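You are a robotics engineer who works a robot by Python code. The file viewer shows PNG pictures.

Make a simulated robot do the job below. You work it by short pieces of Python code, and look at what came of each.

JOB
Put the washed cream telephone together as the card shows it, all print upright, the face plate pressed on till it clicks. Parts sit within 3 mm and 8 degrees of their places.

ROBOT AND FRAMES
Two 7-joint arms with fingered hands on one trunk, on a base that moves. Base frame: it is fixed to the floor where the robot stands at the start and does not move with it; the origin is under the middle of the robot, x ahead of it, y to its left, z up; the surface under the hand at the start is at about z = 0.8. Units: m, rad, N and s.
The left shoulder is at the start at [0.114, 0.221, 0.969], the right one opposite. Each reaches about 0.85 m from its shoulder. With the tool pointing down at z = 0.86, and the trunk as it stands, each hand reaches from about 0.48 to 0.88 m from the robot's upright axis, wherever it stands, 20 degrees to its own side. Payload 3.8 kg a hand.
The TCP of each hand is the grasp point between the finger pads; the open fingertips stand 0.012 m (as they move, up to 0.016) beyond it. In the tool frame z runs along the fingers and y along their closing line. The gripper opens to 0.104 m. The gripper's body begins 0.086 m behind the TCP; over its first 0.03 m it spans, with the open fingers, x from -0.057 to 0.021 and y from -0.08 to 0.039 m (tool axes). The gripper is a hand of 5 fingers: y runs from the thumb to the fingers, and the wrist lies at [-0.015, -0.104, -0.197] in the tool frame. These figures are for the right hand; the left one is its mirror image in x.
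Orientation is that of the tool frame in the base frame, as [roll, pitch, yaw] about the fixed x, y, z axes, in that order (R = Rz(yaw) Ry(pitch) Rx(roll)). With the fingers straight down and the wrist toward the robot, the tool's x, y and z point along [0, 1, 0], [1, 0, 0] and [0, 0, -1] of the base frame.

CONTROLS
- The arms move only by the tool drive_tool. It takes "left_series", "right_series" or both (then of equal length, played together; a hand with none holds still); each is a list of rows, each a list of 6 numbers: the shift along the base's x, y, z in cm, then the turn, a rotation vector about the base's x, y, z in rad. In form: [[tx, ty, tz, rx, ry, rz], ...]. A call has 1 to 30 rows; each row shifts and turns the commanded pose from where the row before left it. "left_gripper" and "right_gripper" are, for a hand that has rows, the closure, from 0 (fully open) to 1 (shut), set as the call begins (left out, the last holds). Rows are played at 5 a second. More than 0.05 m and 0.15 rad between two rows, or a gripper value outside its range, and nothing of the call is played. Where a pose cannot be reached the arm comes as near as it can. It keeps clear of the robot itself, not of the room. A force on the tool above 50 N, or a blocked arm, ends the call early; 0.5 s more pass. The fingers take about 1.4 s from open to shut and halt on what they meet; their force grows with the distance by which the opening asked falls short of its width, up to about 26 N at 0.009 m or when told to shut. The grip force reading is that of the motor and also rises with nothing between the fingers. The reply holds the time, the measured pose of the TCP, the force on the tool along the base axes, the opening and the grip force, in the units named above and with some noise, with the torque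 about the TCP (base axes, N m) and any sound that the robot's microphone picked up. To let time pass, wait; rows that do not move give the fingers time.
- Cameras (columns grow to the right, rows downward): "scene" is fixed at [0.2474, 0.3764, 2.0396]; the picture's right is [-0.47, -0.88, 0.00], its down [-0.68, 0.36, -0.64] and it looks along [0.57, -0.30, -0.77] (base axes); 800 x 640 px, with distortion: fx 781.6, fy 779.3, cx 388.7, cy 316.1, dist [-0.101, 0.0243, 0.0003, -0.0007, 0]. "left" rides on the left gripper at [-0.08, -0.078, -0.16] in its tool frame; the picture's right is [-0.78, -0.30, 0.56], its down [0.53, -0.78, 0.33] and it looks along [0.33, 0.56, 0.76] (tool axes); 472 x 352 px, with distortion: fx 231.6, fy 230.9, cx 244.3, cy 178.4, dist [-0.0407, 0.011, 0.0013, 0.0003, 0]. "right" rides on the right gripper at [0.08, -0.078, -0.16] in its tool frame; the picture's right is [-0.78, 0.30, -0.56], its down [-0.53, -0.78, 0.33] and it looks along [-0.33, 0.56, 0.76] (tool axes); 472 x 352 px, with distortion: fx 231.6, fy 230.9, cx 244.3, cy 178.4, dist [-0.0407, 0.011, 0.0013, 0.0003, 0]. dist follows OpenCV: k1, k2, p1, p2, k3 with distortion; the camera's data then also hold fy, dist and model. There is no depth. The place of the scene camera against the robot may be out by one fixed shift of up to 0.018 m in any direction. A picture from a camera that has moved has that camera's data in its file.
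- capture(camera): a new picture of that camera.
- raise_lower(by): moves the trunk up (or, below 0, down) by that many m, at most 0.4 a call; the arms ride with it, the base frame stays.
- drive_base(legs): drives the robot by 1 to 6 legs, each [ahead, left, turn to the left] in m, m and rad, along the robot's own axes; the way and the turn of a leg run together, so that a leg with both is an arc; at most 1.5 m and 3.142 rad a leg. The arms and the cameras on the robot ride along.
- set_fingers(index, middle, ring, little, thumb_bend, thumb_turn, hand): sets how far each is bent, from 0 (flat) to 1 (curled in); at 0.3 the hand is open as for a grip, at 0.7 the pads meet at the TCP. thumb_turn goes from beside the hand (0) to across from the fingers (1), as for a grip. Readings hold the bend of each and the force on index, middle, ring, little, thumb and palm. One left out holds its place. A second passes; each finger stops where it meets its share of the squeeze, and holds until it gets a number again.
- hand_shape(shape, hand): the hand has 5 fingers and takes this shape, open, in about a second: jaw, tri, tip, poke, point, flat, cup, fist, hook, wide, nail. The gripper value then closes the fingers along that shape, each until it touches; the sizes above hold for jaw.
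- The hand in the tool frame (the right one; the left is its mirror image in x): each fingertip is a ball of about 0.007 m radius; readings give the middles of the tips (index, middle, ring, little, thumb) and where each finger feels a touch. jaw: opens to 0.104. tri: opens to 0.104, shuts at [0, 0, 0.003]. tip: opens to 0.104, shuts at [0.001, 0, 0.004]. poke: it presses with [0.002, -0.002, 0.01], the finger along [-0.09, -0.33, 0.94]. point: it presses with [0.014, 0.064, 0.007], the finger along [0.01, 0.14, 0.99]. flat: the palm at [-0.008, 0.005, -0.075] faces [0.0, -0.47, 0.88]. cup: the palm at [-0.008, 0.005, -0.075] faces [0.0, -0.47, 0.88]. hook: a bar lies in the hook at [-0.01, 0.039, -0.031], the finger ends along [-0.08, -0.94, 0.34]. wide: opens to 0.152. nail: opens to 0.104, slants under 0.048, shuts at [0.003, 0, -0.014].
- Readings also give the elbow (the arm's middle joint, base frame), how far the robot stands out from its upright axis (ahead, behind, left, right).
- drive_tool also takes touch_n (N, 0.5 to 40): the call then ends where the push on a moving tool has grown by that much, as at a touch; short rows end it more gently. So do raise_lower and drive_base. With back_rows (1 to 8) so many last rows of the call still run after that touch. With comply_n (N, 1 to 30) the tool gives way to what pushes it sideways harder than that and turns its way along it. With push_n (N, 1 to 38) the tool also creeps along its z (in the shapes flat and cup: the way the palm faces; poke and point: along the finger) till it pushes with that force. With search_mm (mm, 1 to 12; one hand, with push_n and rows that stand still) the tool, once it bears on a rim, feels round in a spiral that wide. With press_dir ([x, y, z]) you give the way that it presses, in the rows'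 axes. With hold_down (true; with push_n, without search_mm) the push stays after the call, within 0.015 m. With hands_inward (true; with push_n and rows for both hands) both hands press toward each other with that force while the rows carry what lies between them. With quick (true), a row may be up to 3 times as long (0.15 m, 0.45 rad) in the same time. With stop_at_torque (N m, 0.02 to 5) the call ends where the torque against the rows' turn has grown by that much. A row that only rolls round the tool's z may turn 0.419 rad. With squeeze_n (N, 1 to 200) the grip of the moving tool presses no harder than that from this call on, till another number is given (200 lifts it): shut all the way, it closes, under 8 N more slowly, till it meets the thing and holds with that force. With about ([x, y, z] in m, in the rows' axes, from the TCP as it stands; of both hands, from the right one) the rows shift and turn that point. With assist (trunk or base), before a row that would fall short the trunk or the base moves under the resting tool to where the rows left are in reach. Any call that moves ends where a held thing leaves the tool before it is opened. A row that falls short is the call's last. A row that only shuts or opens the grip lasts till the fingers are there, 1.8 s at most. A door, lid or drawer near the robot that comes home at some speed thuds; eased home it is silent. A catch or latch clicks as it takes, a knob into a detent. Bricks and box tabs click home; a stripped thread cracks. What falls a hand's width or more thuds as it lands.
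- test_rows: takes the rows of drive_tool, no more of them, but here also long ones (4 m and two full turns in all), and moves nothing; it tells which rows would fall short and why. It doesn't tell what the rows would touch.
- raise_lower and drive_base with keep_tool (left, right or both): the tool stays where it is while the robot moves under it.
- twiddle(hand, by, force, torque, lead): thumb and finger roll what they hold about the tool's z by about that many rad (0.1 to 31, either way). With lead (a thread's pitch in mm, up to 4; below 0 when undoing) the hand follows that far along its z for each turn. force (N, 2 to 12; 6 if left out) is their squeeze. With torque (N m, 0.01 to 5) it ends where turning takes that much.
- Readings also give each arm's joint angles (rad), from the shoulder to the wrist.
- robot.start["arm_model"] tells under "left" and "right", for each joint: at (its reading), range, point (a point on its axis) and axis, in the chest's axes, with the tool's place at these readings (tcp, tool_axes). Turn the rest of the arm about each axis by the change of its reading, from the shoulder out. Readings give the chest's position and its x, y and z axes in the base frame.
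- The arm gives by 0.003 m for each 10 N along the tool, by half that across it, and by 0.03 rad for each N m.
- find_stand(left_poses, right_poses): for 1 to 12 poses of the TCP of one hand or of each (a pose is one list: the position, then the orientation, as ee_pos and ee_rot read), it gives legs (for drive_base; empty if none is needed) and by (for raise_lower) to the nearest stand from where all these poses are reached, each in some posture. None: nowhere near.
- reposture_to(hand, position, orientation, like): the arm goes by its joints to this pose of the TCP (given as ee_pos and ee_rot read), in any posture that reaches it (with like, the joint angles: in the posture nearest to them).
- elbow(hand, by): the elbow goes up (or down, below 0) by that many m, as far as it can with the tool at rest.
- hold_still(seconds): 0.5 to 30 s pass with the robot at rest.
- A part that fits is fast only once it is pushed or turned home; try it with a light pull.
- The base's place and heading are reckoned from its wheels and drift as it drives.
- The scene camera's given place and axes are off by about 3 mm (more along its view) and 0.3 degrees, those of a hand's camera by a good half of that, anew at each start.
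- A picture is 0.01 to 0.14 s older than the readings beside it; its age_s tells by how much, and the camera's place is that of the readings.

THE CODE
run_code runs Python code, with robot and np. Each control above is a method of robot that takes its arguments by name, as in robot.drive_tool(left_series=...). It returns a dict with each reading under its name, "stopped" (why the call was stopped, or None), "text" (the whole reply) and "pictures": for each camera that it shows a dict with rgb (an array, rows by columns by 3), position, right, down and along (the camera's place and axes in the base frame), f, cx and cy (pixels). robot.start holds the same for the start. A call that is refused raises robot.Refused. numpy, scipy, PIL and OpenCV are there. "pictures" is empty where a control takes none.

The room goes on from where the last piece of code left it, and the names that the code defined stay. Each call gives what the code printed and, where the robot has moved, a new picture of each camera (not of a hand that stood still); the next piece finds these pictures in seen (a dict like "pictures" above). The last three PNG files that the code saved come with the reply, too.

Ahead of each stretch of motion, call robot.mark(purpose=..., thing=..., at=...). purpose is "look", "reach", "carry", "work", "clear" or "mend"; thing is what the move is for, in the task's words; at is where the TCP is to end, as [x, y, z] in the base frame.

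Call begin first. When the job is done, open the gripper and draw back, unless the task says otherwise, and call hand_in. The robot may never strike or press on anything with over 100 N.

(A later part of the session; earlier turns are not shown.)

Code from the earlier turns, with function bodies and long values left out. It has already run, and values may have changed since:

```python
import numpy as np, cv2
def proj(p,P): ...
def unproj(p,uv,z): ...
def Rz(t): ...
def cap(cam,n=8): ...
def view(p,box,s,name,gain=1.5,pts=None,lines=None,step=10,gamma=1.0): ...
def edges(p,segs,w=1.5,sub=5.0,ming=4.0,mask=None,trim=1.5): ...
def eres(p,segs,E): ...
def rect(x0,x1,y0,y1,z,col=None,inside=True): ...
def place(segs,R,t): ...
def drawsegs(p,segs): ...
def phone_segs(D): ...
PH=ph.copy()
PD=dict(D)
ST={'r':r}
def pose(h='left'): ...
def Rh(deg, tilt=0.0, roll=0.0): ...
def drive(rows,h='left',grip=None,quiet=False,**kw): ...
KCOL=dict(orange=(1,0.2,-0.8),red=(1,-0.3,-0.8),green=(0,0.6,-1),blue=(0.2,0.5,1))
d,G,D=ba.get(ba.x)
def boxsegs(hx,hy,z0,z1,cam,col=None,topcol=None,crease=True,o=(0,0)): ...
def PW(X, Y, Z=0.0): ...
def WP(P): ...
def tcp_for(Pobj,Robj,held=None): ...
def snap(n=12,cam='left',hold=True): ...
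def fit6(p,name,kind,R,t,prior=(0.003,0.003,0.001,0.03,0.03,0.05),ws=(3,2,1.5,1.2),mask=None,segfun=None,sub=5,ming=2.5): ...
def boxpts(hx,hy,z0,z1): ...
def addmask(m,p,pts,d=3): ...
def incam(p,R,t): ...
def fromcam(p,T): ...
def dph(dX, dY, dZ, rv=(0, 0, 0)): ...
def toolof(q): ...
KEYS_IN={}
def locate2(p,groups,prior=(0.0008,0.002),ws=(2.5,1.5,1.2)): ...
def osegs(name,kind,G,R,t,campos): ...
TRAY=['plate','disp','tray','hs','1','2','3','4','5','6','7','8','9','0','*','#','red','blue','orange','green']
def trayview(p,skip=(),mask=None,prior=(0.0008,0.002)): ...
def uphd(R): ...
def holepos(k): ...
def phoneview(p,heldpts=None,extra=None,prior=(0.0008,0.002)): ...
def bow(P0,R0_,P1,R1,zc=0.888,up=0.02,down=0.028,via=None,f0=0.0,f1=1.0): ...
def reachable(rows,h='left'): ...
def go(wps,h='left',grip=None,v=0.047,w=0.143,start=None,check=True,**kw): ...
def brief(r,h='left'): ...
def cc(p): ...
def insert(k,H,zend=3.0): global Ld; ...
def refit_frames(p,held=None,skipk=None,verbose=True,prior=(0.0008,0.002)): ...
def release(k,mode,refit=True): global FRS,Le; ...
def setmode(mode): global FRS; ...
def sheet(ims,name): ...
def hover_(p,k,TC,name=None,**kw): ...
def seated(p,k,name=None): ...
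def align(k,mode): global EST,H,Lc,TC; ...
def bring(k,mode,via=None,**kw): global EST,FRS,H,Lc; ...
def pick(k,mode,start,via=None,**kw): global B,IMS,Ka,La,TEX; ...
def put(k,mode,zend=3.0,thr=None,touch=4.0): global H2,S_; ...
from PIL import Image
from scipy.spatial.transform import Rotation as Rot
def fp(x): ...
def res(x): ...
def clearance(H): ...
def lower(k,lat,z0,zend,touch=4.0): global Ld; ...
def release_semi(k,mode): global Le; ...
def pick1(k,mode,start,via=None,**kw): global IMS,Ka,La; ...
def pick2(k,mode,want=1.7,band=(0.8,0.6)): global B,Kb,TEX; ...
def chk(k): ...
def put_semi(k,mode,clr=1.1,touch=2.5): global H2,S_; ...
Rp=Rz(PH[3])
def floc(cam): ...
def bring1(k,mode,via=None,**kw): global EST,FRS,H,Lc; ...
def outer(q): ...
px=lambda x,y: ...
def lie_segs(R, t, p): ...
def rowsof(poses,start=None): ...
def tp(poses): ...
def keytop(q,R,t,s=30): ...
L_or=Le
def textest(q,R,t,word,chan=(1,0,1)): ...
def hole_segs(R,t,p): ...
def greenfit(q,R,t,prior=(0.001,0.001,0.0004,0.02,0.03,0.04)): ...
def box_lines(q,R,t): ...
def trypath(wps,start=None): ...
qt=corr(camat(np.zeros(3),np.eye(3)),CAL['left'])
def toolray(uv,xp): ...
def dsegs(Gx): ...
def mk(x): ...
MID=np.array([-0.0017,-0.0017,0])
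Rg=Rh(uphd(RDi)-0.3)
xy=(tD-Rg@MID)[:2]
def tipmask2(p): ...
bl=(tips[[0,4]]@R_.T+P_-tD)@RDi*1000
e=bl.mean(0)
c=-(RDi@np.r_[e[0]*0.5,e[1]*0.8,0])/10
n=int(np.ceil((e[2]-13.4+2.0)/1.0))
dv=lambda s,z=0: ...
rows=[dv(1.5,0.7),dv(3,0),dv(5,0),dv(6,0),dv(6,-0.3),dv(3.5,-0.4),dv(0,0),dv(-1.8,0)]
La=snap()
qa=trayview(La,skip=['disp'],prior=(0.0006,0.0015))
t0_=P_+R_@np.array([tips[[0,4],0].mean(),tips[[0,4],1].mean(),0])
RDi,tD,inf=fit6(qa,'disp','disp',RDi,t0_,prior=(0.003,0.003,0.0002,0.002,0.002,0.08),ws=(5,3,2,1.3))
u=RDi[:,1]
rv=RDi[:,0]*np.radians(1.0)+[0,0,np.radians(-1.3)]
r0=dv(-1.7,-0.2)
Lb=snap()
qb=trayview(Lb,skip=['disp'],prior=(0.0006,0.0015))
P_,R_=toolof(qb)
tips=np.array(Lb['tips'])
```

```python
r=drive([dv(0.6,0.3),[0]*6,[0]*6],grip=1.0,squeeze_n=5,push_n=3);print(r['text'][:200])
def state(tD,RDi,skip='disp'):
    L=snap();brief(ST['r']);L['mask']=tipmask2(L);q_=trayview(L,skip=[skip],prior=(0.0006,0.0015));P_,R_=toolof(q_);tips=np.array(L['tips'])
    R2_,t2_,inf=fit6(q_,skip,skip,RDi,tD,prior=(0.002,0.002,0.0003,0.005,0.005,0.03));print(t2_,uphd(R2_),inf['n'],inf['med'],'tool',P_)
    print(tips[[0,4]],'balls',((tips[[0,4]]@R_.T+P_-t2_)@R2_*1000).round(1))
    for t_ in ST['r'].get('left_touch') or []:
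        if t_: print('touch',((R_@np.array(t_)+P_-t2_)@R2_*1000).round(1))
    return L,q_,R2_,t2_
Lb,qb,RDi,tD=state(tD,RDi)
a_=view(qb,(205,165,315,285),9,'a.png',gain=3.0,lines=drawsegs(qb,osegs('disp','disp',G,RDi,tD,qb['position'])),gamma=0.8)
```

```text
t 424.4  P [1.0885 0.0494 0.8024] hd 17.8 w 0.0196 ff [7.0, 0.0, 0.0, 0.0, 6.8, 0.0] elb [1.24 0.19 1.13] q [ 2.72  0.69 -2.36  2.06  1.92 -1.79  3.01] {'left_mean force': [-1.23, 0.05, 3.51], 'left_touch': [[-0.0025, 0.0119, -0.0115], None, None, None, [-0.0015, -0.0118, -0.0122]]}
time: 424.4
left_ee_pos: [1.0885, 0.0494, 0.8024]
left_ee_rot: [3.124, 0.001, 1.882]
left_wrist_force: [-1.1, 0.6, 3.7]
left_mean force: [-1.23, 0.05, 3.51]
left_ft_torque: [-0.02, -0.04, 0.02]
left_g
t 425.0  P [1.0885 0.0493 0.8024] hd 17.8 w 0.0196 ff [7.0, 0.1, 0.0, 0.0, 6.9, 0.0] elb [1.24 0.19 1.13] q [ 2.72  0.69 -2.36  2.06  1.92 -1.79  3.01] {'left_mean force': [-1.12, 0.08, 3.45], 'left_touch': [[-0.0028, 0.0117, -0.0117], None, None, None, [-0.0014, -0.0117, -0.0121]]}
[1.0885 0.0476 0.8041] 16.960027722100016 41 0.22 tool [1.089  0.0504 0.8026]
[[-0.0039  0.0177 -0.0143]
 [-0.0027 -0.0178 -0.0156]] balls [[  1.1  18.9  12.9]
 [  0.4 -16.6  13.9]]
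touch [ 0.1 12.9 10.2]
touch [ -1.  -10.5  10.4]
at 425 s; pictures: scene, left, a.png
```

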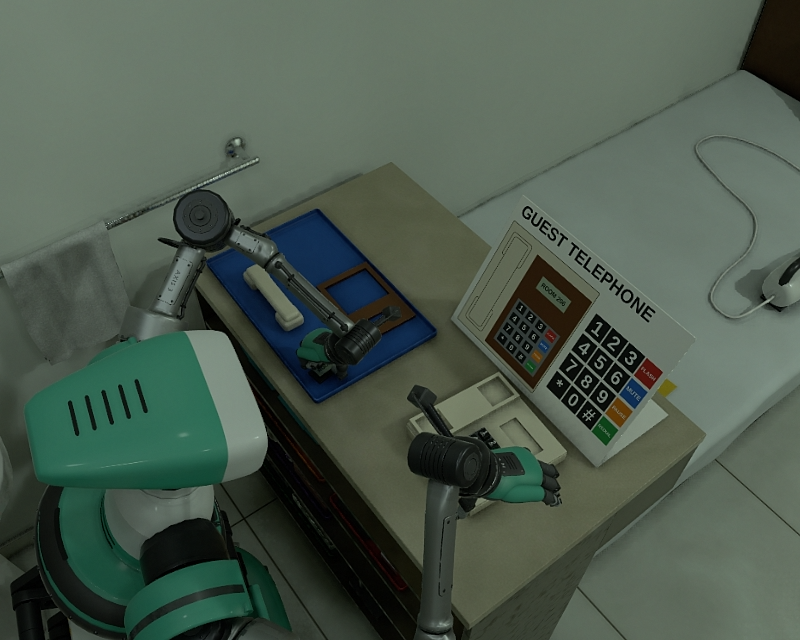

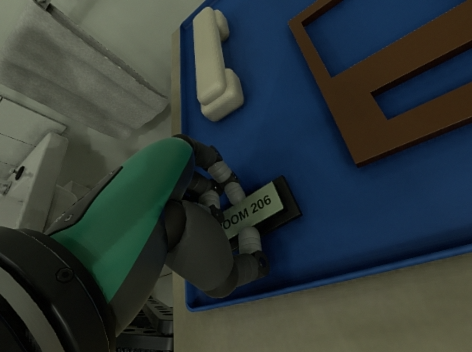

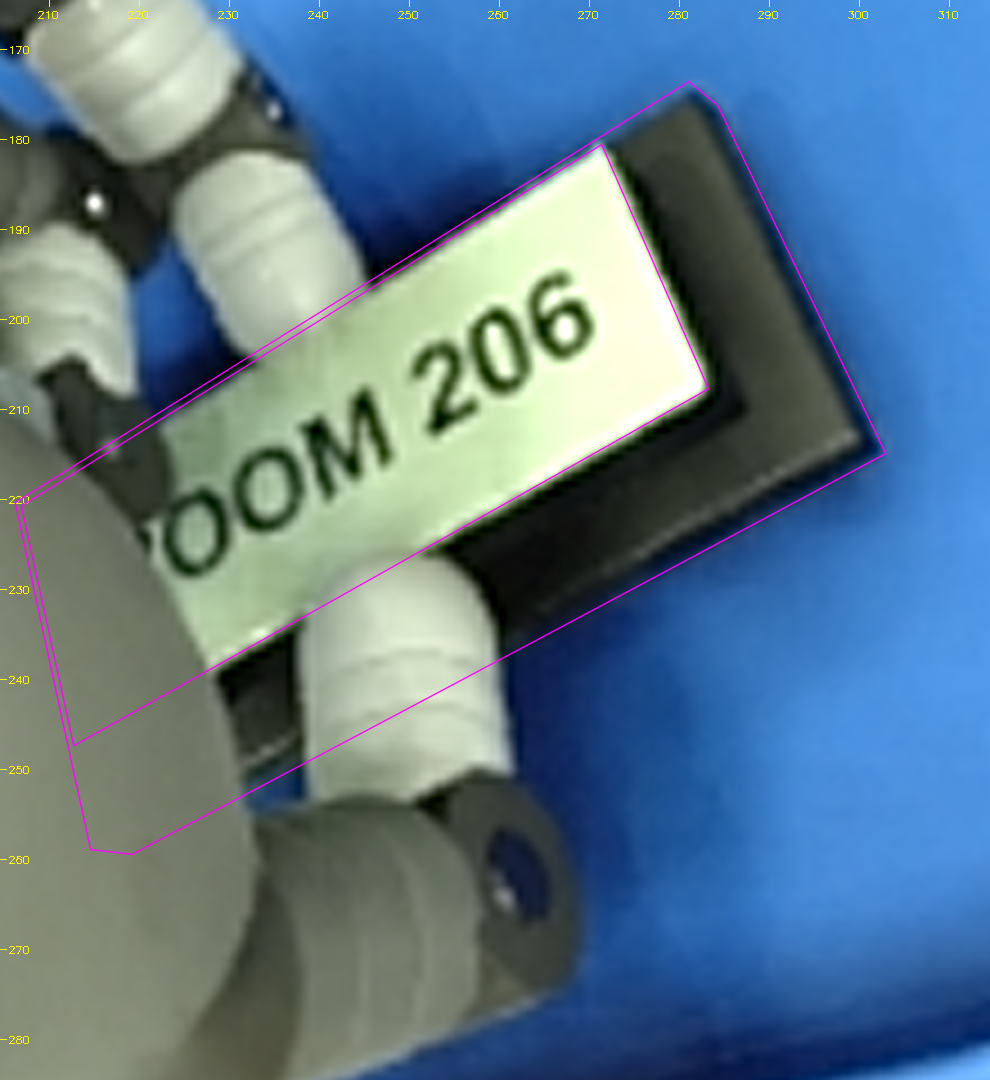

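```python
Pp,Rpl=PW(0,PD['dy'],0),Rz(PH[3])
robot.mark(purpose='carry',thing='display',at=[float(v) for v in Pp])
P_,R_=toolof(qb);HELD=(R_.T@(tD-P_),R_.T@RDi);TC=incam(qb,RDi,tD)
r=drive([dv(0,2.5),dv(0,4.0)])
Lc=snap();brief(ST['r']);Lc['mask']=tipmask2(Lc);qc=cc(Lc);R1_,t1_=fromcam(qc,TC)
R2_,t2_,inf=fit6(qc,'disp','disp',R1_,t1_,prior=(0.001,0.001,0.001,0.03,0.03,0.03));print(inf,t2_,Lc['tips'])
a_=view(qc,(205,165,315,285),9,'a.png',gain=3.0,lines=drawsegs(qc,osegs('disp','disp',G,R1_,t1_,qc['position'])),gamma=0.8)
```

```text
t 425.7  P [1.0893 0.0502 0.8082] hd 17.8 w 0.019 ff [5.2, 0.1, 0.1, 0.0, 4.9, 0.0] elb [1.24 0.19 1.13] q [ 2.73  0.7  -2.35  2.06  1.92 -1.8   3.  ] {'left_touch': [[-0.0012, 0.0116, -0.0116], None, None, None, [-0.0023, -0.0122, -0.0132]]}
t 426.2  P [1.0894 0.05   0.8081] hd 17.8 w 0.019 ff [5.0, 0.1, 0.1, 0.1, 4.9, 0.0] elb [1.24 0.19 1.13] q [ 2.73  0.7  -2.35  2.06  1.92 -1.8   3.  ] {'left_mean force': [0.23, 0.27, -0.31], 'left_touch': [[-0.0018, 0.012, -0.0118], None, None, None, [-0.0012, -0.0116, -0.0127]]}
{'n': 42, 'med': 0.17, 'x': array([ 0.0006,  0.0007, -0.0005,  0.0313, -0.0143,  0.0016]), 'sd': array([0.0003, 0.0002, 0.0006, 0.0088, 0.0072, 0.0053])} [1.0897 0.0482 0.809 ] [[-0.003, 0.0174, -0.0137], [0.0092, -0.0016, -0.0567], [0.0253, -0.0049, -0.064], [0.0375, -0.0059, -0.0693], [-0.0023, -0.0179, -0.0146]]
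at 426 s; pictures: scene, left, a.png
```

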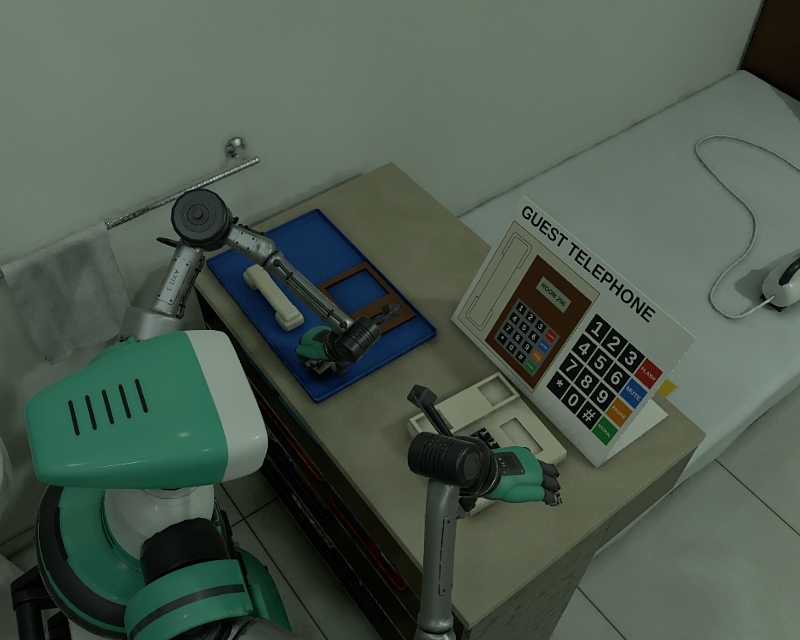

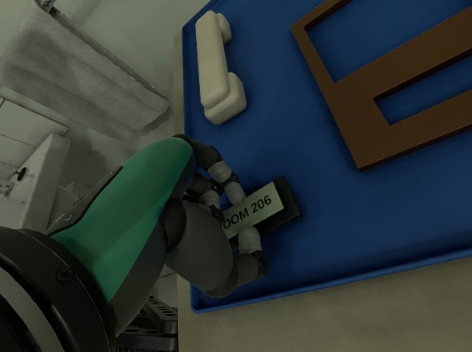

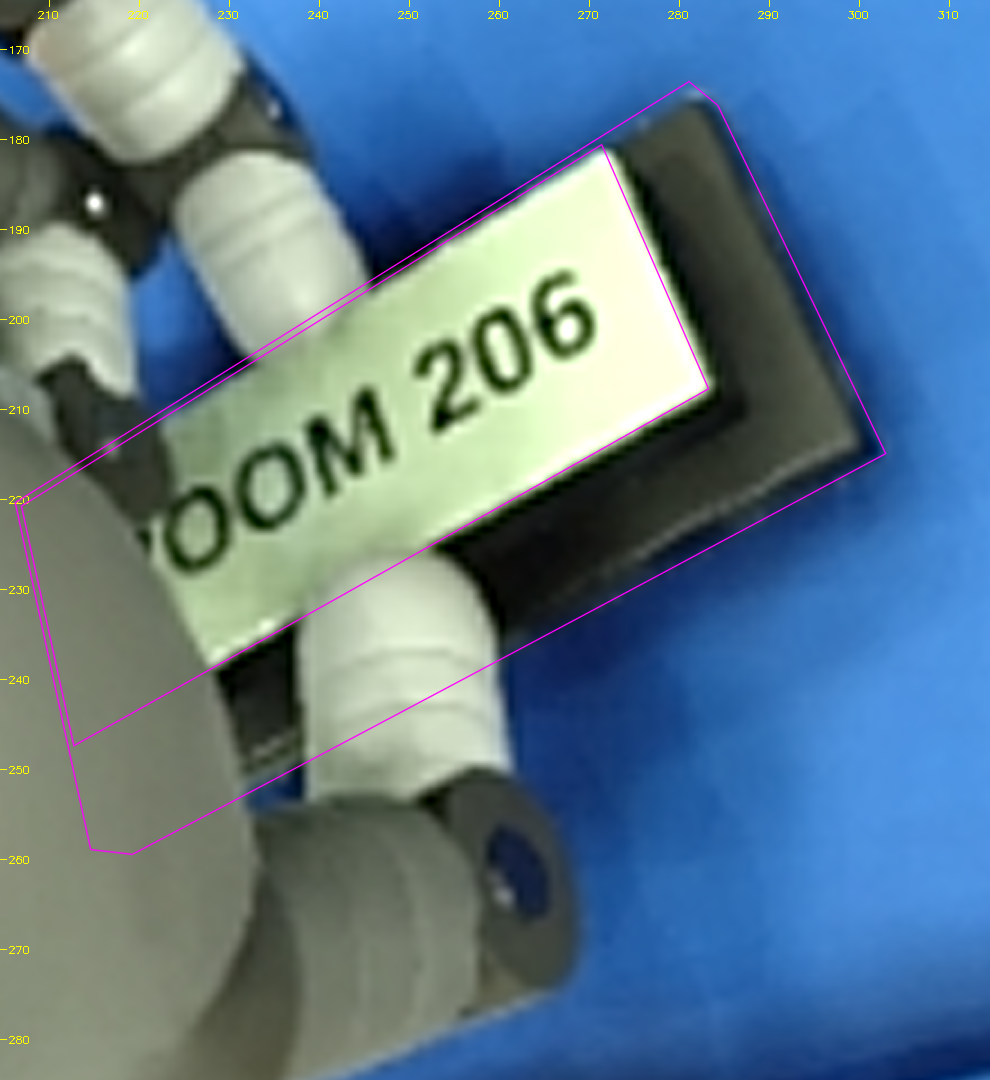

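```python
ps=cap('scene',8);qs=cc(ps)
for uv in ((452,322),(597,466)): w_=np.ravel(unproj(qs,np.array(uv,float),0.80));print('card foot',w_,WP(w_))
for xp in (-0.006,-0.008): print('thumb pin',xp,toolray((262.3,262),xp).round(1))
for xp in (-0.008,-0.010): print('index DIP pin',xp,toolray((234.5,176.5),xp).round(1))
q_=L_or;q_=phoneview(L_or)
_=view(q_,(150,0,300,160),7,'a.png',gain=1.5,lines=drawsegs(q_,place(phone_segs(PD),Rp,PH[:3])))
```

```text
card foot [ 1.0804 -0.224   0.8   ] [-304.2205  155.3548  -26.2942]
card foot [ 0.6727 -0.2862  0.8   ] [107.0105 185.6534 -26.2942]
thumb pin -0.006 [-39.8 -15.3]
thumb pin -0.008 [-40.9 -19.2]
index DIP pin -0.008 [ 33.3 -15.6]
index DIP pin -0.01 [ 30.1 -19.7]
at 426 s; pictures: a.png
```

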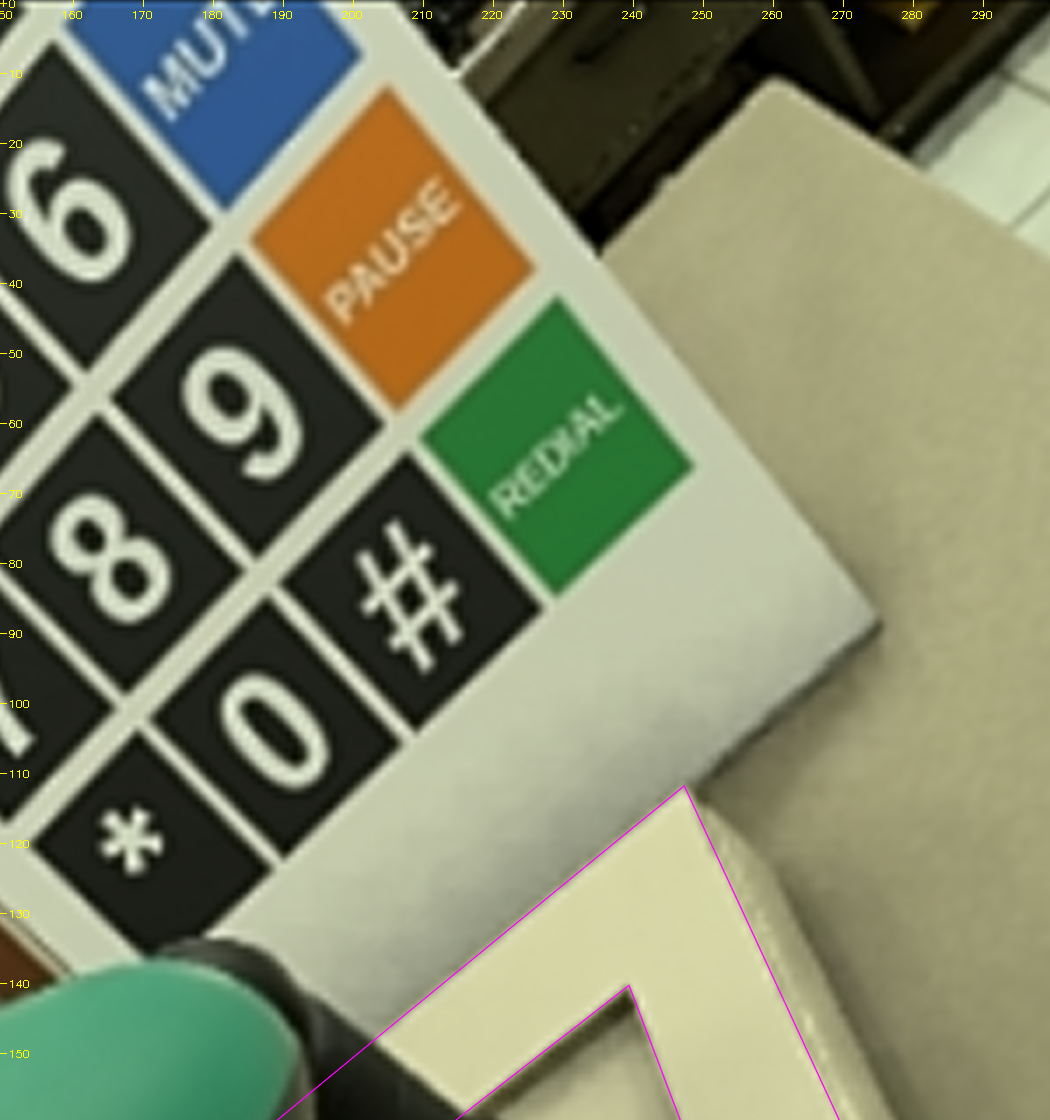

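```python
R2_,t2_,inf=fit6(qc,'disp','disp',R1_,t1_,prior=(0.001,0.001,0.0004,0.02,0.02,0.03));print(inf)
P_,R_=toolof(qc);HELD=(R_.T@(t2_-P_),R_.T@R2_);TC=incam(qc,R2_,t2_)
RxD=lambda deg:Rot.from_rotvec([np.radians(deg),0,0]).as_matrix()
Pt,Rt_=tcp_for(PW(0,PD['dy'],14.0),Rp@RxD(-8))
r=go(bow(*pose(),Pt,Rt_,zc=0.882,up=0.03,down=0.016),v=0.042,w=0.13)
if 'disp' in TRAY: TRAY.remove('disp')
def dhover(L,TC_,name='a.png'):
    L['mask']=tipmask2(L);pts=np.vstack([boxpts(G['da']+.0005,G['db']+.0005,0,G['dh']),boxpts(G['ga'],G['gb'],0,G['gh'])])
    q_=phoneview(L,pts@TC_[0].T+TC_[1]);Ra,ta=fromcam(q_,TC_)
    sf=lambda R_,t_,p_:place(rect(-G['ga'],G['ga'],-G['gb'],G['gb'],G['gh'],(1,1,1))+boxsegs(G['da'],G['db'],0,G['dh'],R_.T@(p_['position']-t_),(-1,-1,-1),None),R_,t_)
    Rb_,tb_,inf=fit6(q_,'disp','disp',Ra,ta,prior=(0.0006,0.0006,0.0004,0.015,0.015,0.015),segfun=sf,ws=(2,1.5,1.2))
    e=WP(tb_)-[0,PD['dy'],0];rv=np.degrees(Rot.from_matrix(Rp.T@Rb_).as_rotvec());print('cam',q_['inf'],'fit',inf['n'],inf['med'],(inf['x']*1000).round(1),'\noff',e.round(2),'rot',rv.round(2),'as held',(WP(ta)-[0,PD['dy'],0]).round(2))
    sg=place(phone_segs(PD),Rp,PH[:3]);E=edges(q_,sg[4:8],w=1.5,sub=6,ming=4,mask=q_['m1']);print('pocket res',[(i,eres(q_,sg[4:8],[e_ for e_ in E if e_[0]==i]).round(1).tolist()) for i in range(4)])
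    view(q_,(200,150,330,290),8,name,gain=2.0,lines=drawsegs(q_,sf(Rb_,tb_,q_)+sg),gamma=0.8)
    return dict(q=q_,R=Rb_,t=tb_,e=e,rv=rv)
Lc=snap();brief(ST['r']);H=dhover(Lc,TC)
```

```text
{'n': 43, 'med': 0.19, 'x': array([ 0.0004,  0.0005, -0.0001,  0.0279, -0.0128,  0.0011]), 'sd': array([0.0002, 0.0002, 0.0003, 0.0079, 0.0064, 0.0048])}
t 430.5  P [ 0.7745 -0.1826  0.8394] hd -84.8 w 0.019 ff [5.0, 0.1, 0.0, 0.0, 4.9, 0.0] elb [1.04 0.11 1.06] q [ 2.28 -0.   -1.92  0.92  1.63 -1.24  1.11] {'left_touch': [[-0.0018, 0.0127, -0.0129], None, None, None, [-0.0016, -0.0121, -0.0126]]}
t 431.0  P [ 0.7745 -0.1826  0.8395] hd -84.8 w 0.019 ff [5.0, 0.0, 0.0, 0.0, 4.9, 0.0] elb [1.04 0.11 1.06] q [ 2.28 -0.   -1.92  0.92  1.63 -1.24  1.11] {'left_mean force': [0.03, -0.1, -0.01], 'left_touch': [[-0.0018, 0.0117, -0.0131], None, None, None, [-0.0017, -0.0125, -0.0127]]}
cam {'n': [1, 23, 33], 'med': [0.33, 0.93, 0.32], 'x': array([ 0.2,  0.1, -1.5,  1.1, -1.1, -0.2])} fit 35 0.2 [  0.5   0.1  -0.4  20.  -21.6  -0.2] 
off [-0.22 -0.76 16.24] rot [-9.33  1.31 -0.05] as held [ 0.27 -0.75 16.61]
pocket res [(0, [-0.4]), (1, []), (2, []), (3, [])]
at 431 s; pictures: scene, left, a.png
```

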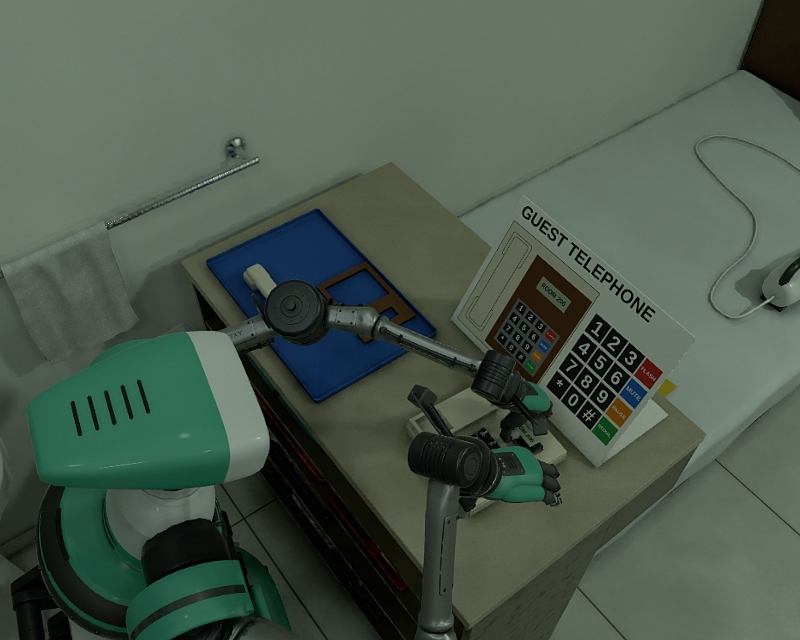

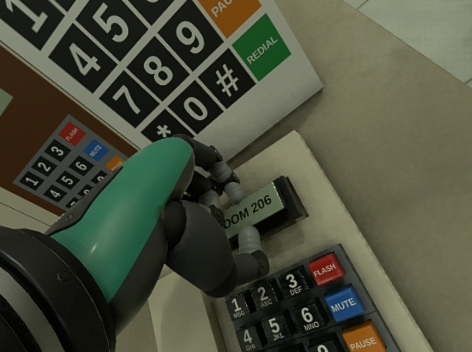

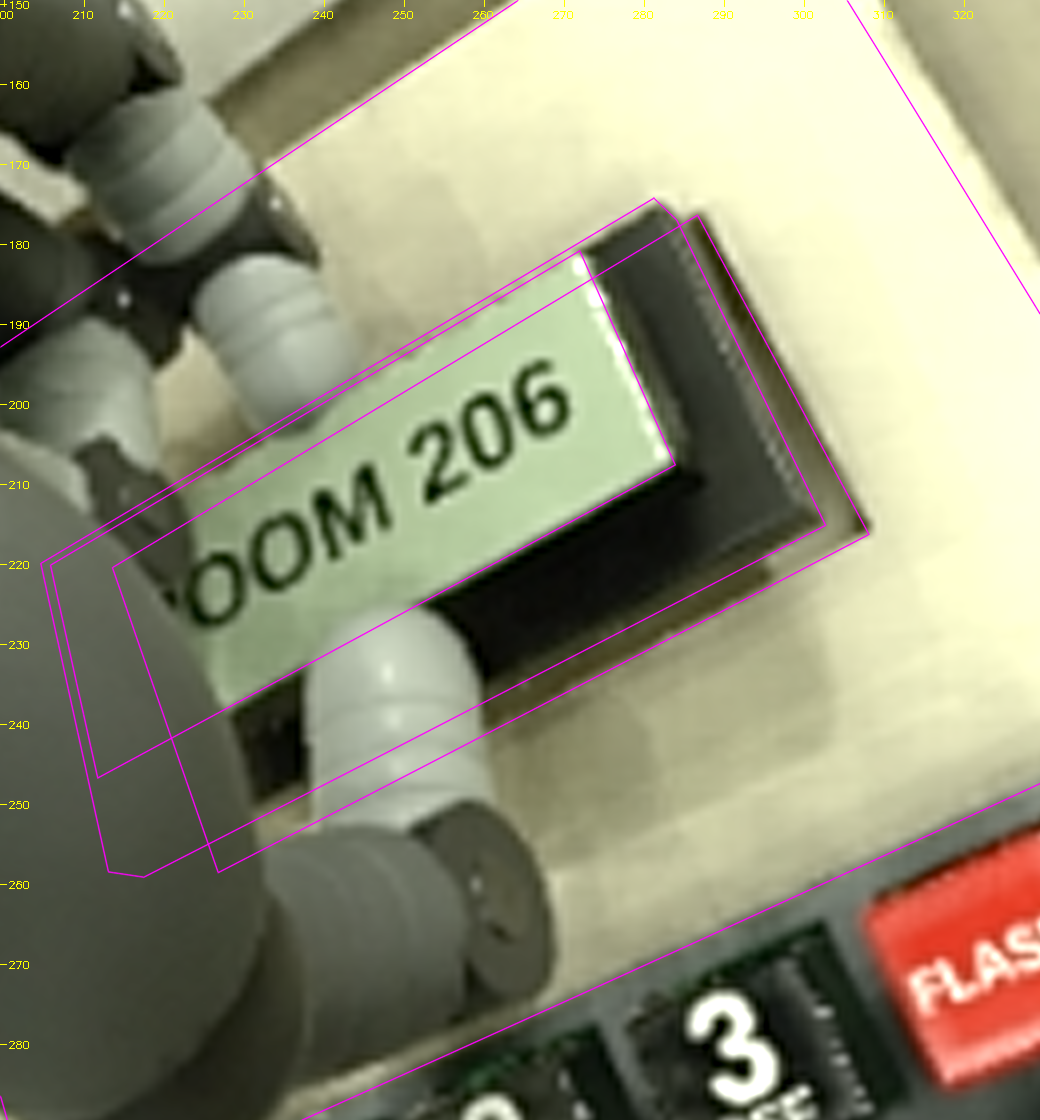

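```python
def dhover(L,TC_,name='a.png'):
    L['mask']=tipmask2(L);pts=np.vstack([boxpts(G['da']-.0005,G['db'],0,G['dh']),boxpts(G['ga'],G['gb'],0,G['gh'])])
    q_=cc(L);Ra,ta=fromcam(q_,TC_);m=addmask(L['mask'].copy(),q_,pts@Ra.T+ta,1);sg=place(phone_segs(PD),Rp,PH[:3])
    m2=addmask(m.copy(),q_,boxpts(0.047,0.043,0,0.022)@Rp.T+PH[:3],1)
    q_=locate2(q_,[(sg[4:8],m,4,5,0.25),(sg[8:],m2,14,6,1.0)],(0.0008,0.002),ws=(2.5,1.5,1.2));Ra,ta=fromcam(q_,TC_)
    sf=lambda R_,t_,p_:place(rect(-G['ga'],G['ga'],-G['gb'],G['gb'],G['gh'],(1,1,1))+boxsegs(G['da']-0.0004,G['db'],0,G['dh'],R_.T@(p_['position']-t_),(-1,-1,-1),None),R_,t_)
    Rb_,tb_,inf=fit6(q_,'disp','disp',Ra,ta,prior=(0.0006,0.0006,0.0004,0.012,0.012,0.015),segfun=sf,ws=(2,1.5,1.2))
    e=WP(tb_)-[0,PD['dy'],0];rv=np.degrees(Rot.from_matrix(Rp.T@Rb_).as_rotvec());print('cam',q_['inf'],'fit',inf['n'],inf['med'],(inf['x']*1000).round(1),'\noff',e.round(2),'rot',rv.round(2),'as held',(WP(ta)-[0,PD['dy'],0]).round(2))
    for gi in (slice(4,8),slice(20,23)):
        E=edges(q_,sg[gi],w=1.5,sub=6 if gi.start==4 else 20,ming=4,mask=m);print('res',[(i,eres(q_,sg[gi],[e_ for e_ in E if e_[0]==i]).round(1).tolist()) for i in range(4)])
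    view(q_,(230,160,330,260),11,name,gain=2.0,lines=drawsegs(q_,sf(Rb_,tb_,q_)+sg),gamma=0.8)
    return dict(q=q_,R=Rb_,t=tb_,e=e,rv=rv)
H=dhover(Lc,TC)
q_=H['q']
for k_ in ('1','2','3','red','blue','6'):
    c_,Rf=holepos(k_);print(k_,c_.round(1))
_=view(q_,(215,235,400,352),6,'b.png',gain=2.5,lines=[l for k_ in KEYS_IN for l in box_lines(q_,Rp,PW(*holepos(k_)[0]))[:1]],gamma=0.8)
```

```text
cam {'n': [22, 28], 'med': [0.05, 0.21], 'x': array([ 0.3,  0.9,  0. ,  1. , -0.5,  0.7])} fit 36 0.51 [  1.3   0.2  -0.4  20.8 -27.2   2.9] 
off [-1.86 -0.78 14.76] rot [-9.3   1.62  0.21] as held [-0.6  -0.72 15.14]
res [(0, [-0.1, 0.0, -0.1, 0.0, -0.1, 0.0, 0.0, 0.1]), (1, [0.1, 0.0, 0.1, -0.0, -0.0, -0.0, -0.0]), (2, []), (3, [])]
res [(0, []), (1, [-0.0, -0.1, -0.1, -0.0, -0.3, 0.2, 0.3]), (2, [-0.3, -0.3, -0.3]), (3, [])]
1 [-35.9  34.    0. ]
2 [-11.9  34.1   0. ]
3 [12.1 34.1  0. ]
red [36.1 34.1  0. ]
blue [36.1 12.1  0. ]
6 [12.1 12.1  0. ]
at 431 s; pictures: a.png, b.png
```

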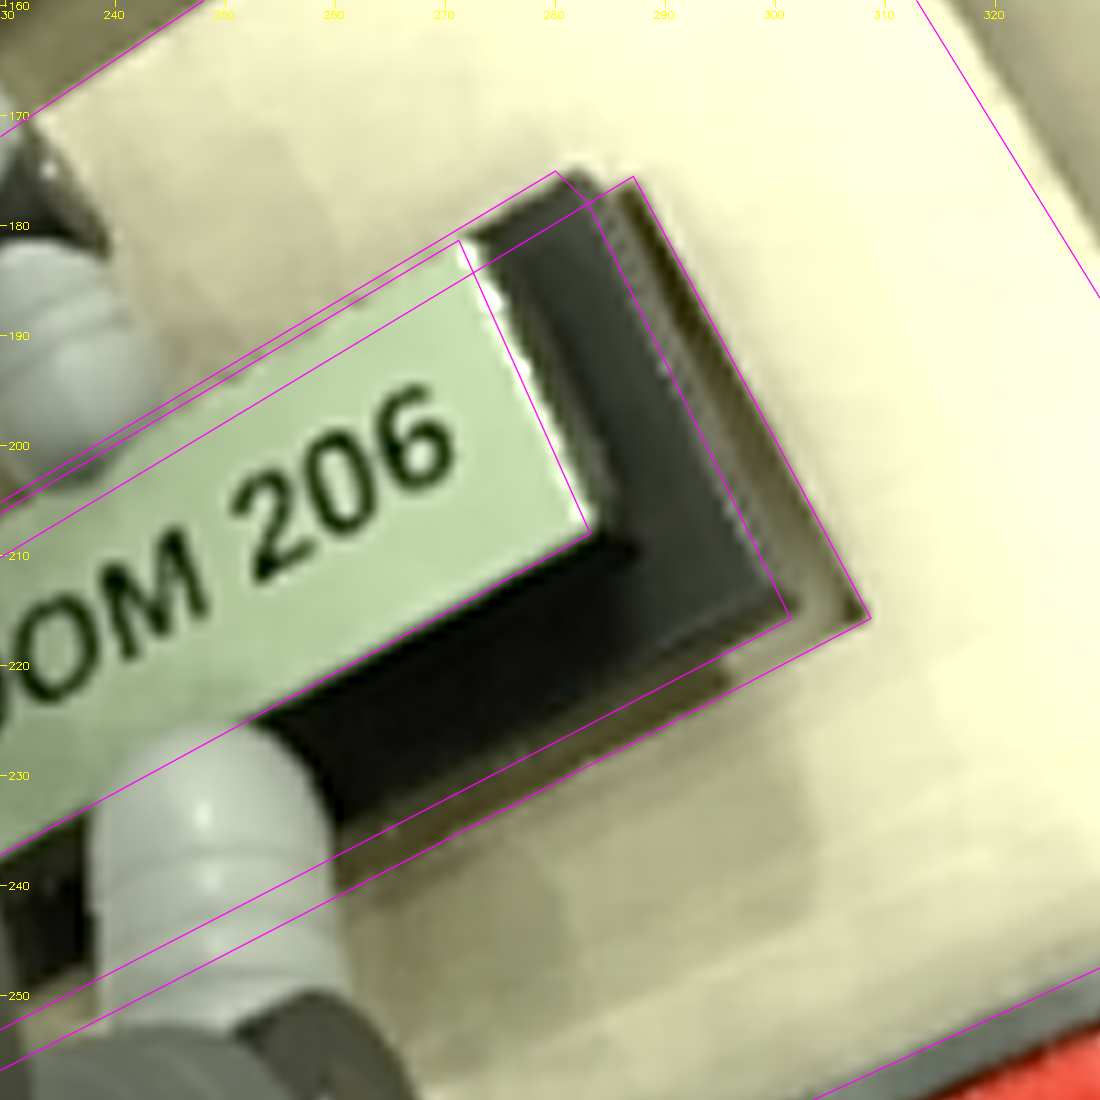

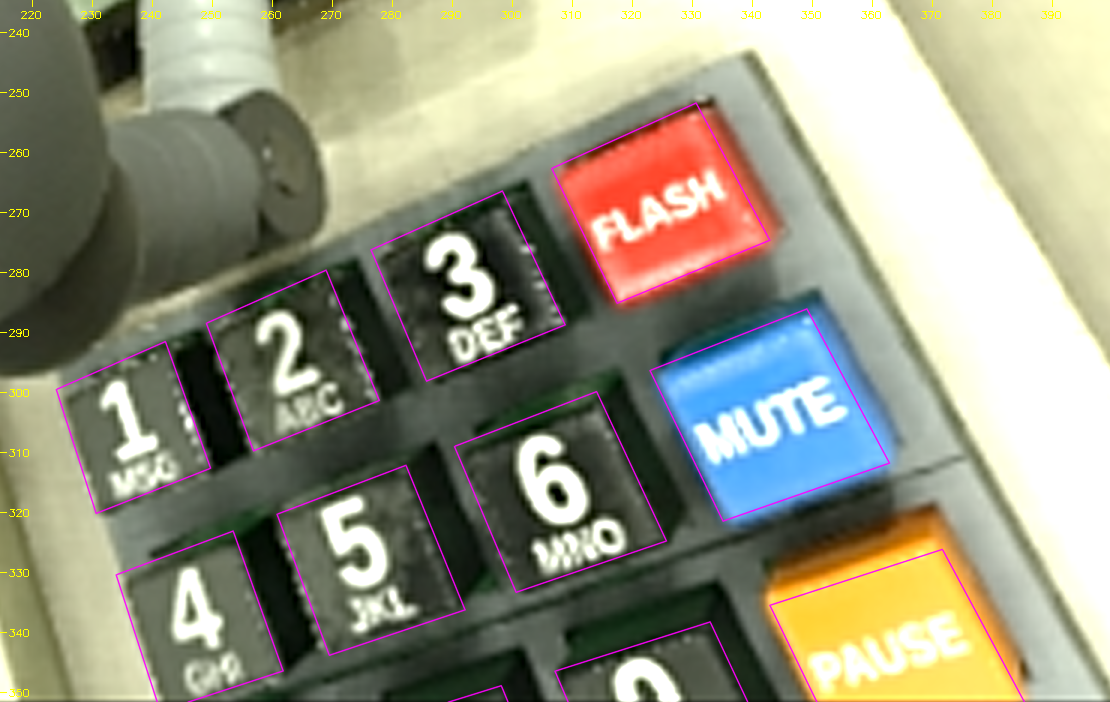

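```python
def dhover(L,TC_,name='a.png'):
    L['mask']=tipmask2(L);pts=np.vstack([boxpts(G['da']-.0005,G['db'],0,G['dh']),boxpts(G['ga'],G['gb'],0,G['gh'])])
    q_=cc(L);Ra,ta=fromcam(q_,TC_);m=addmask(L['mask'].copy(),q_,pts@Ra.T+ta,1);sg=place(phone_segs(PD),Rp,PH[:3])
    m2=addmask(m.copy(),q_,boxpts(0.047,0.043,0,0.022)@Rp.T+PH[:3],1)
    kt=[e for k_ in ('red','blue') for e in place(rect(-G['ka']+.0004,G['ka']-.0004,-G['kb']+.0004,G['kb']-.0004,G['kh'],KCOL[k_])[::3],Rp,PW(*holepos(k_)[0]))]
    q_=locate2(q_,[(sg[4:8],m,4,5,0.25),(sg[8:],m2,14,6,0.8),(kt,L['mask'],8,4,0.8)],(0.0008,0.002),ws=(2.5,1.5,1.2));Ra,ta=fromcam(q_,TC_)
    sf=lambda R_,t_,p_:place(rect(-G['ga'],G['ga'],-G['gb'],G['gb'],G['gh'],(1,1,1))[:2]+rect(-G['ga'],G['ga'],-G['gb'],G['gb'],G['gh'],(-1,1,0))[2:3],R_,t_)
    Rb_,tb_,inf=fit6(q_,'disp','disp',Ra,ta,prior=(0.0006,0.0006,0.0003,0.012,0.008,0.015),segfun=sf,ws=(2,1.5,1.2))
    e=WP(tb_)-[0,PD['dy'],0];rv=np.degrees(Rot.from_matrix(Rp.T@Rb_).as_rotvec());print('cam',q_['inf'],'fit',inf['n'],inf['med'],(inf['x']*1000).round(1),'\noff',e.round(2),'rot',rv.round(2),'as held',(WP(ta)-[0,PD['dy'],0]).round(2))
    view(q_,(220,160,330,280),9,name,gain=2.0,lines=drawsegs(q_,osegs('disp','disp',G,Rb_,tb_,q_['position'])+sg),gamma=0.8)
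    return dict(q=q_,R=Rb_,t=tb_,e=e,rv=rv)
H=dhover(Lc,TC);e=H['e']
rows=[dph(-0.8*e[0],-0.2-0.8*e[1],-2.0),dph(0,0,-2.0)]+[dph(0,0,-(e[2]-4.0-4.4)/7)]*7
r=drive(rows,touch_n=2.0);Ld=snap();brief(ST['r']);H2=dhover(Ld,TC)
```

```text
cam {'n': [22, 28, 3], 'med': [0.05, 0.16, 0.11], 'x': array([ 0.3,  0.9,  0.1,  1. , -0.4,  0.9])} fit 19 0.18 [-0.1  0.2 -0.2 19.1 -1.6 -2.8] 
off [-0.52 -0.88 14.92] rot [-9.32  0.17 -0.22] as held [-0.61 -0.71 15.08]
t 433.3 STOP stopped in row 9 (left hand): the force on the tool changed by as much as was asked; the c P [ 0.7731 -0.184   0.8311] hd -84.8 w 0.0199 ff [5.5, 0.0, 0.0, 0.0, 6.2, 0.0] elb [1.03 0.11 1.05] q [ 2.26 -0.01 -1.93  0.92  1.62 -1.23  1.12] {'left_touch': [[-0.001, 0.0111, -0.011], None, None, None, [-0.0027, -0.0131, -0.0137]]}
t 433.8  P [ 0.773  -0.1841  0.8312] hd -84.8 w 0.0199 ff [5.4, 0.0, 0.1, 0.0, 6.2, 0.0] elb [1.03 0.11 1.05] q [ 2.26 -0.01 -1.93  0.91  1.62 -1.23  1.12] {'left_mean force': [0.06, 0.89, -0.14], 'left_touch': [[-0.0005, 0.0108, -0.012], None, None, None, [-0.0033, -0.0131, -0.0133]]}
cam {'n': [9, 30, 5], 'med': [0.06, 0.14, 0.16], 'x': array([-0. ,  0.2,  0.1, -0. , -0. ,  0.3])} fit 18 0.08 [-0.2  0.4 -0.  -1.   3.2 34.1] 
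off [1.36 0.31 5.8 ] rot [-8.17 -0.34  1.81] as held [1.13 0.68 5.84]
at 434 s; pictures: scene, left, a.png
```

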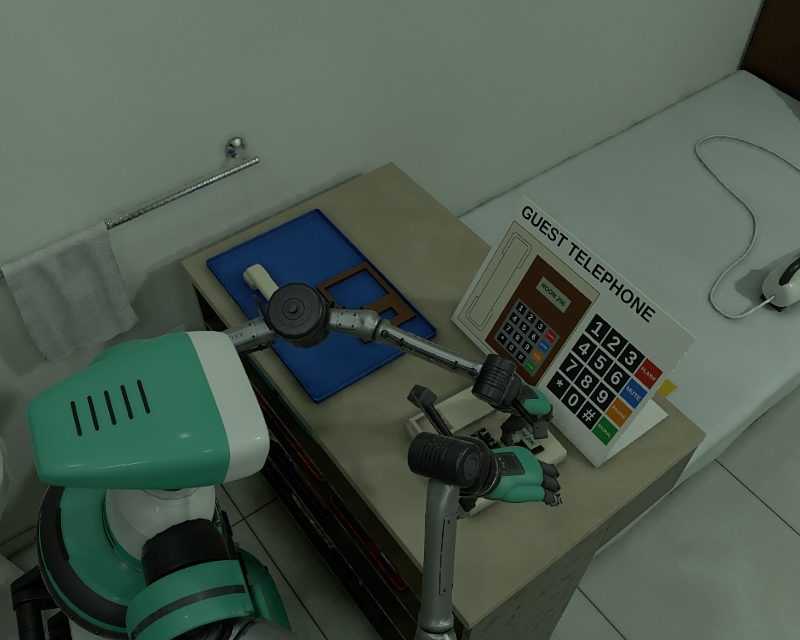

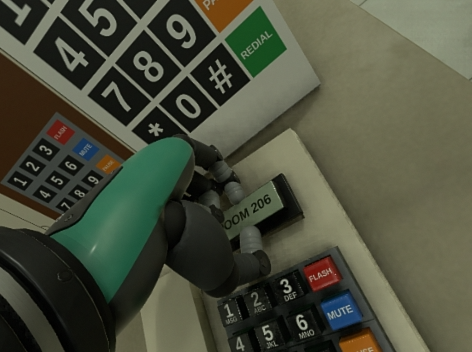

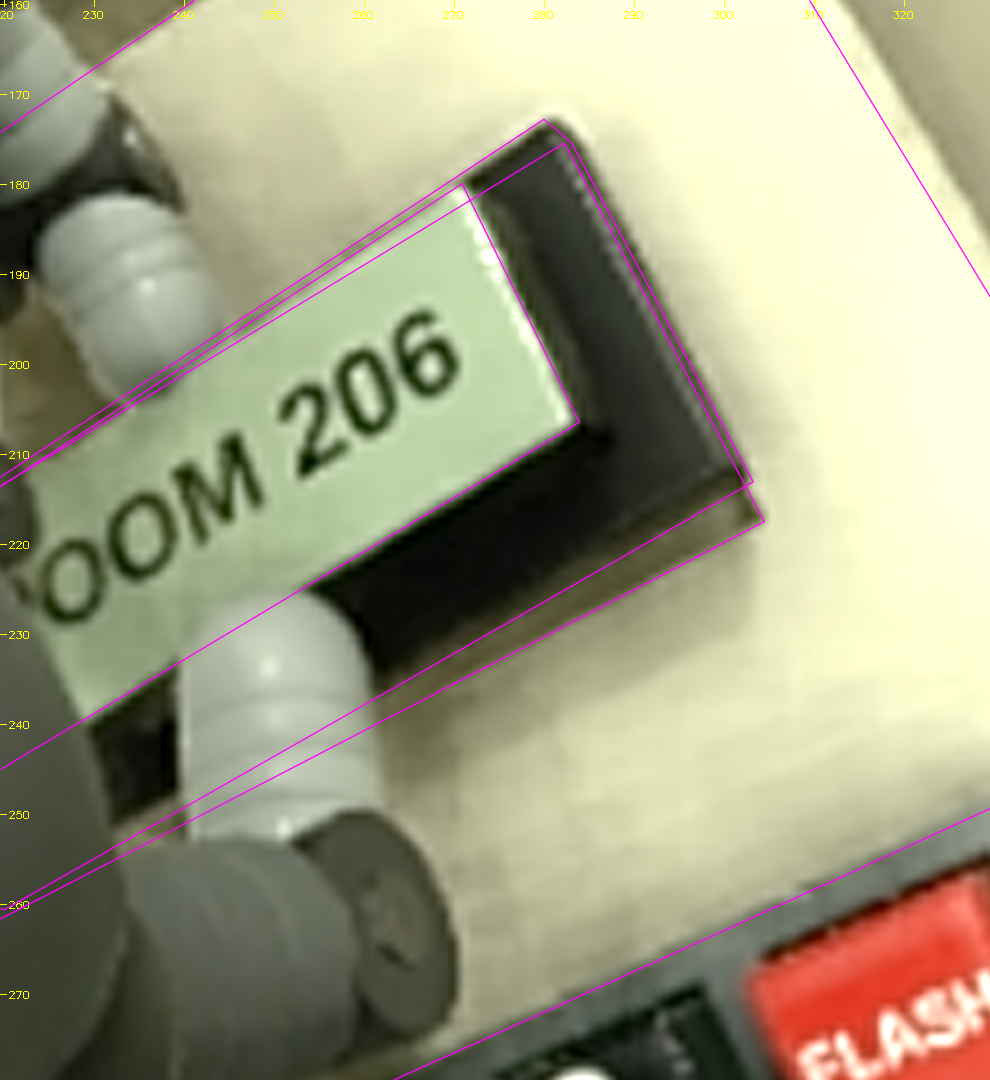

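```python
print(ST['r']['text'][:560]);print(Lc['tips'][0],Lc['tips'][4])
a_=view(Lc,(215,165,315,265),7,None,gain=2.6,gamma=0.6);b_=view(Ld,(215,165,315,265),7,None,gain=2.6,gamma=0.6);Image.fromarray(np.hstack([a_,b_])).save('a.png')
ps=cap('scene',24);_=view(ps,(490,400,560,470),14,'b.png',gain=2.5,gamma=0.8)
pr=cap('right',16);Image.fromarray(np.clip(pr['rgb']*1.5,0,255).astype(np.uint8)).save('c.png')
```

```text
time: 433.8
left_ee_pos: [0.773, -0.1841, 0.8312]
left_ee_rot: [-2.985, 0.03, 0.095]
left_wrist_force: [0.5, 1.2, -0.4]
left_mean force: [0.06, 0.89, -0.14]
left_ft_torque: [0.02, 0.05, 0.01]
left_gripper_width: 0.0199
left_grip_force: 5.4
left_shape: nail
left_bend: [0.72, 1.0, 1.0, 1.0, 0.5, 1.0]
left_finger forces: [5.4, 0.0, 0.1, 0.0, 6.2, 0.0]
left_fingertips: [[-0.003, 0.0169, -0.0136], [0.0092, -0.0016, -0.0567], [0.0253, -0.0049, -0.064], [0.0375, -0.0059, -0.0693], [-0.0034, -0.0172, -0.0151]]
left_touch: [[-0.0005, 0.0108, -0.012], -, -, -, [-0
[-0.003, 0.0174, -0.0137] [-0.0023, -0.0179, -0.0146]
at 434 s; pictures: a.png, b.png, c.png
```

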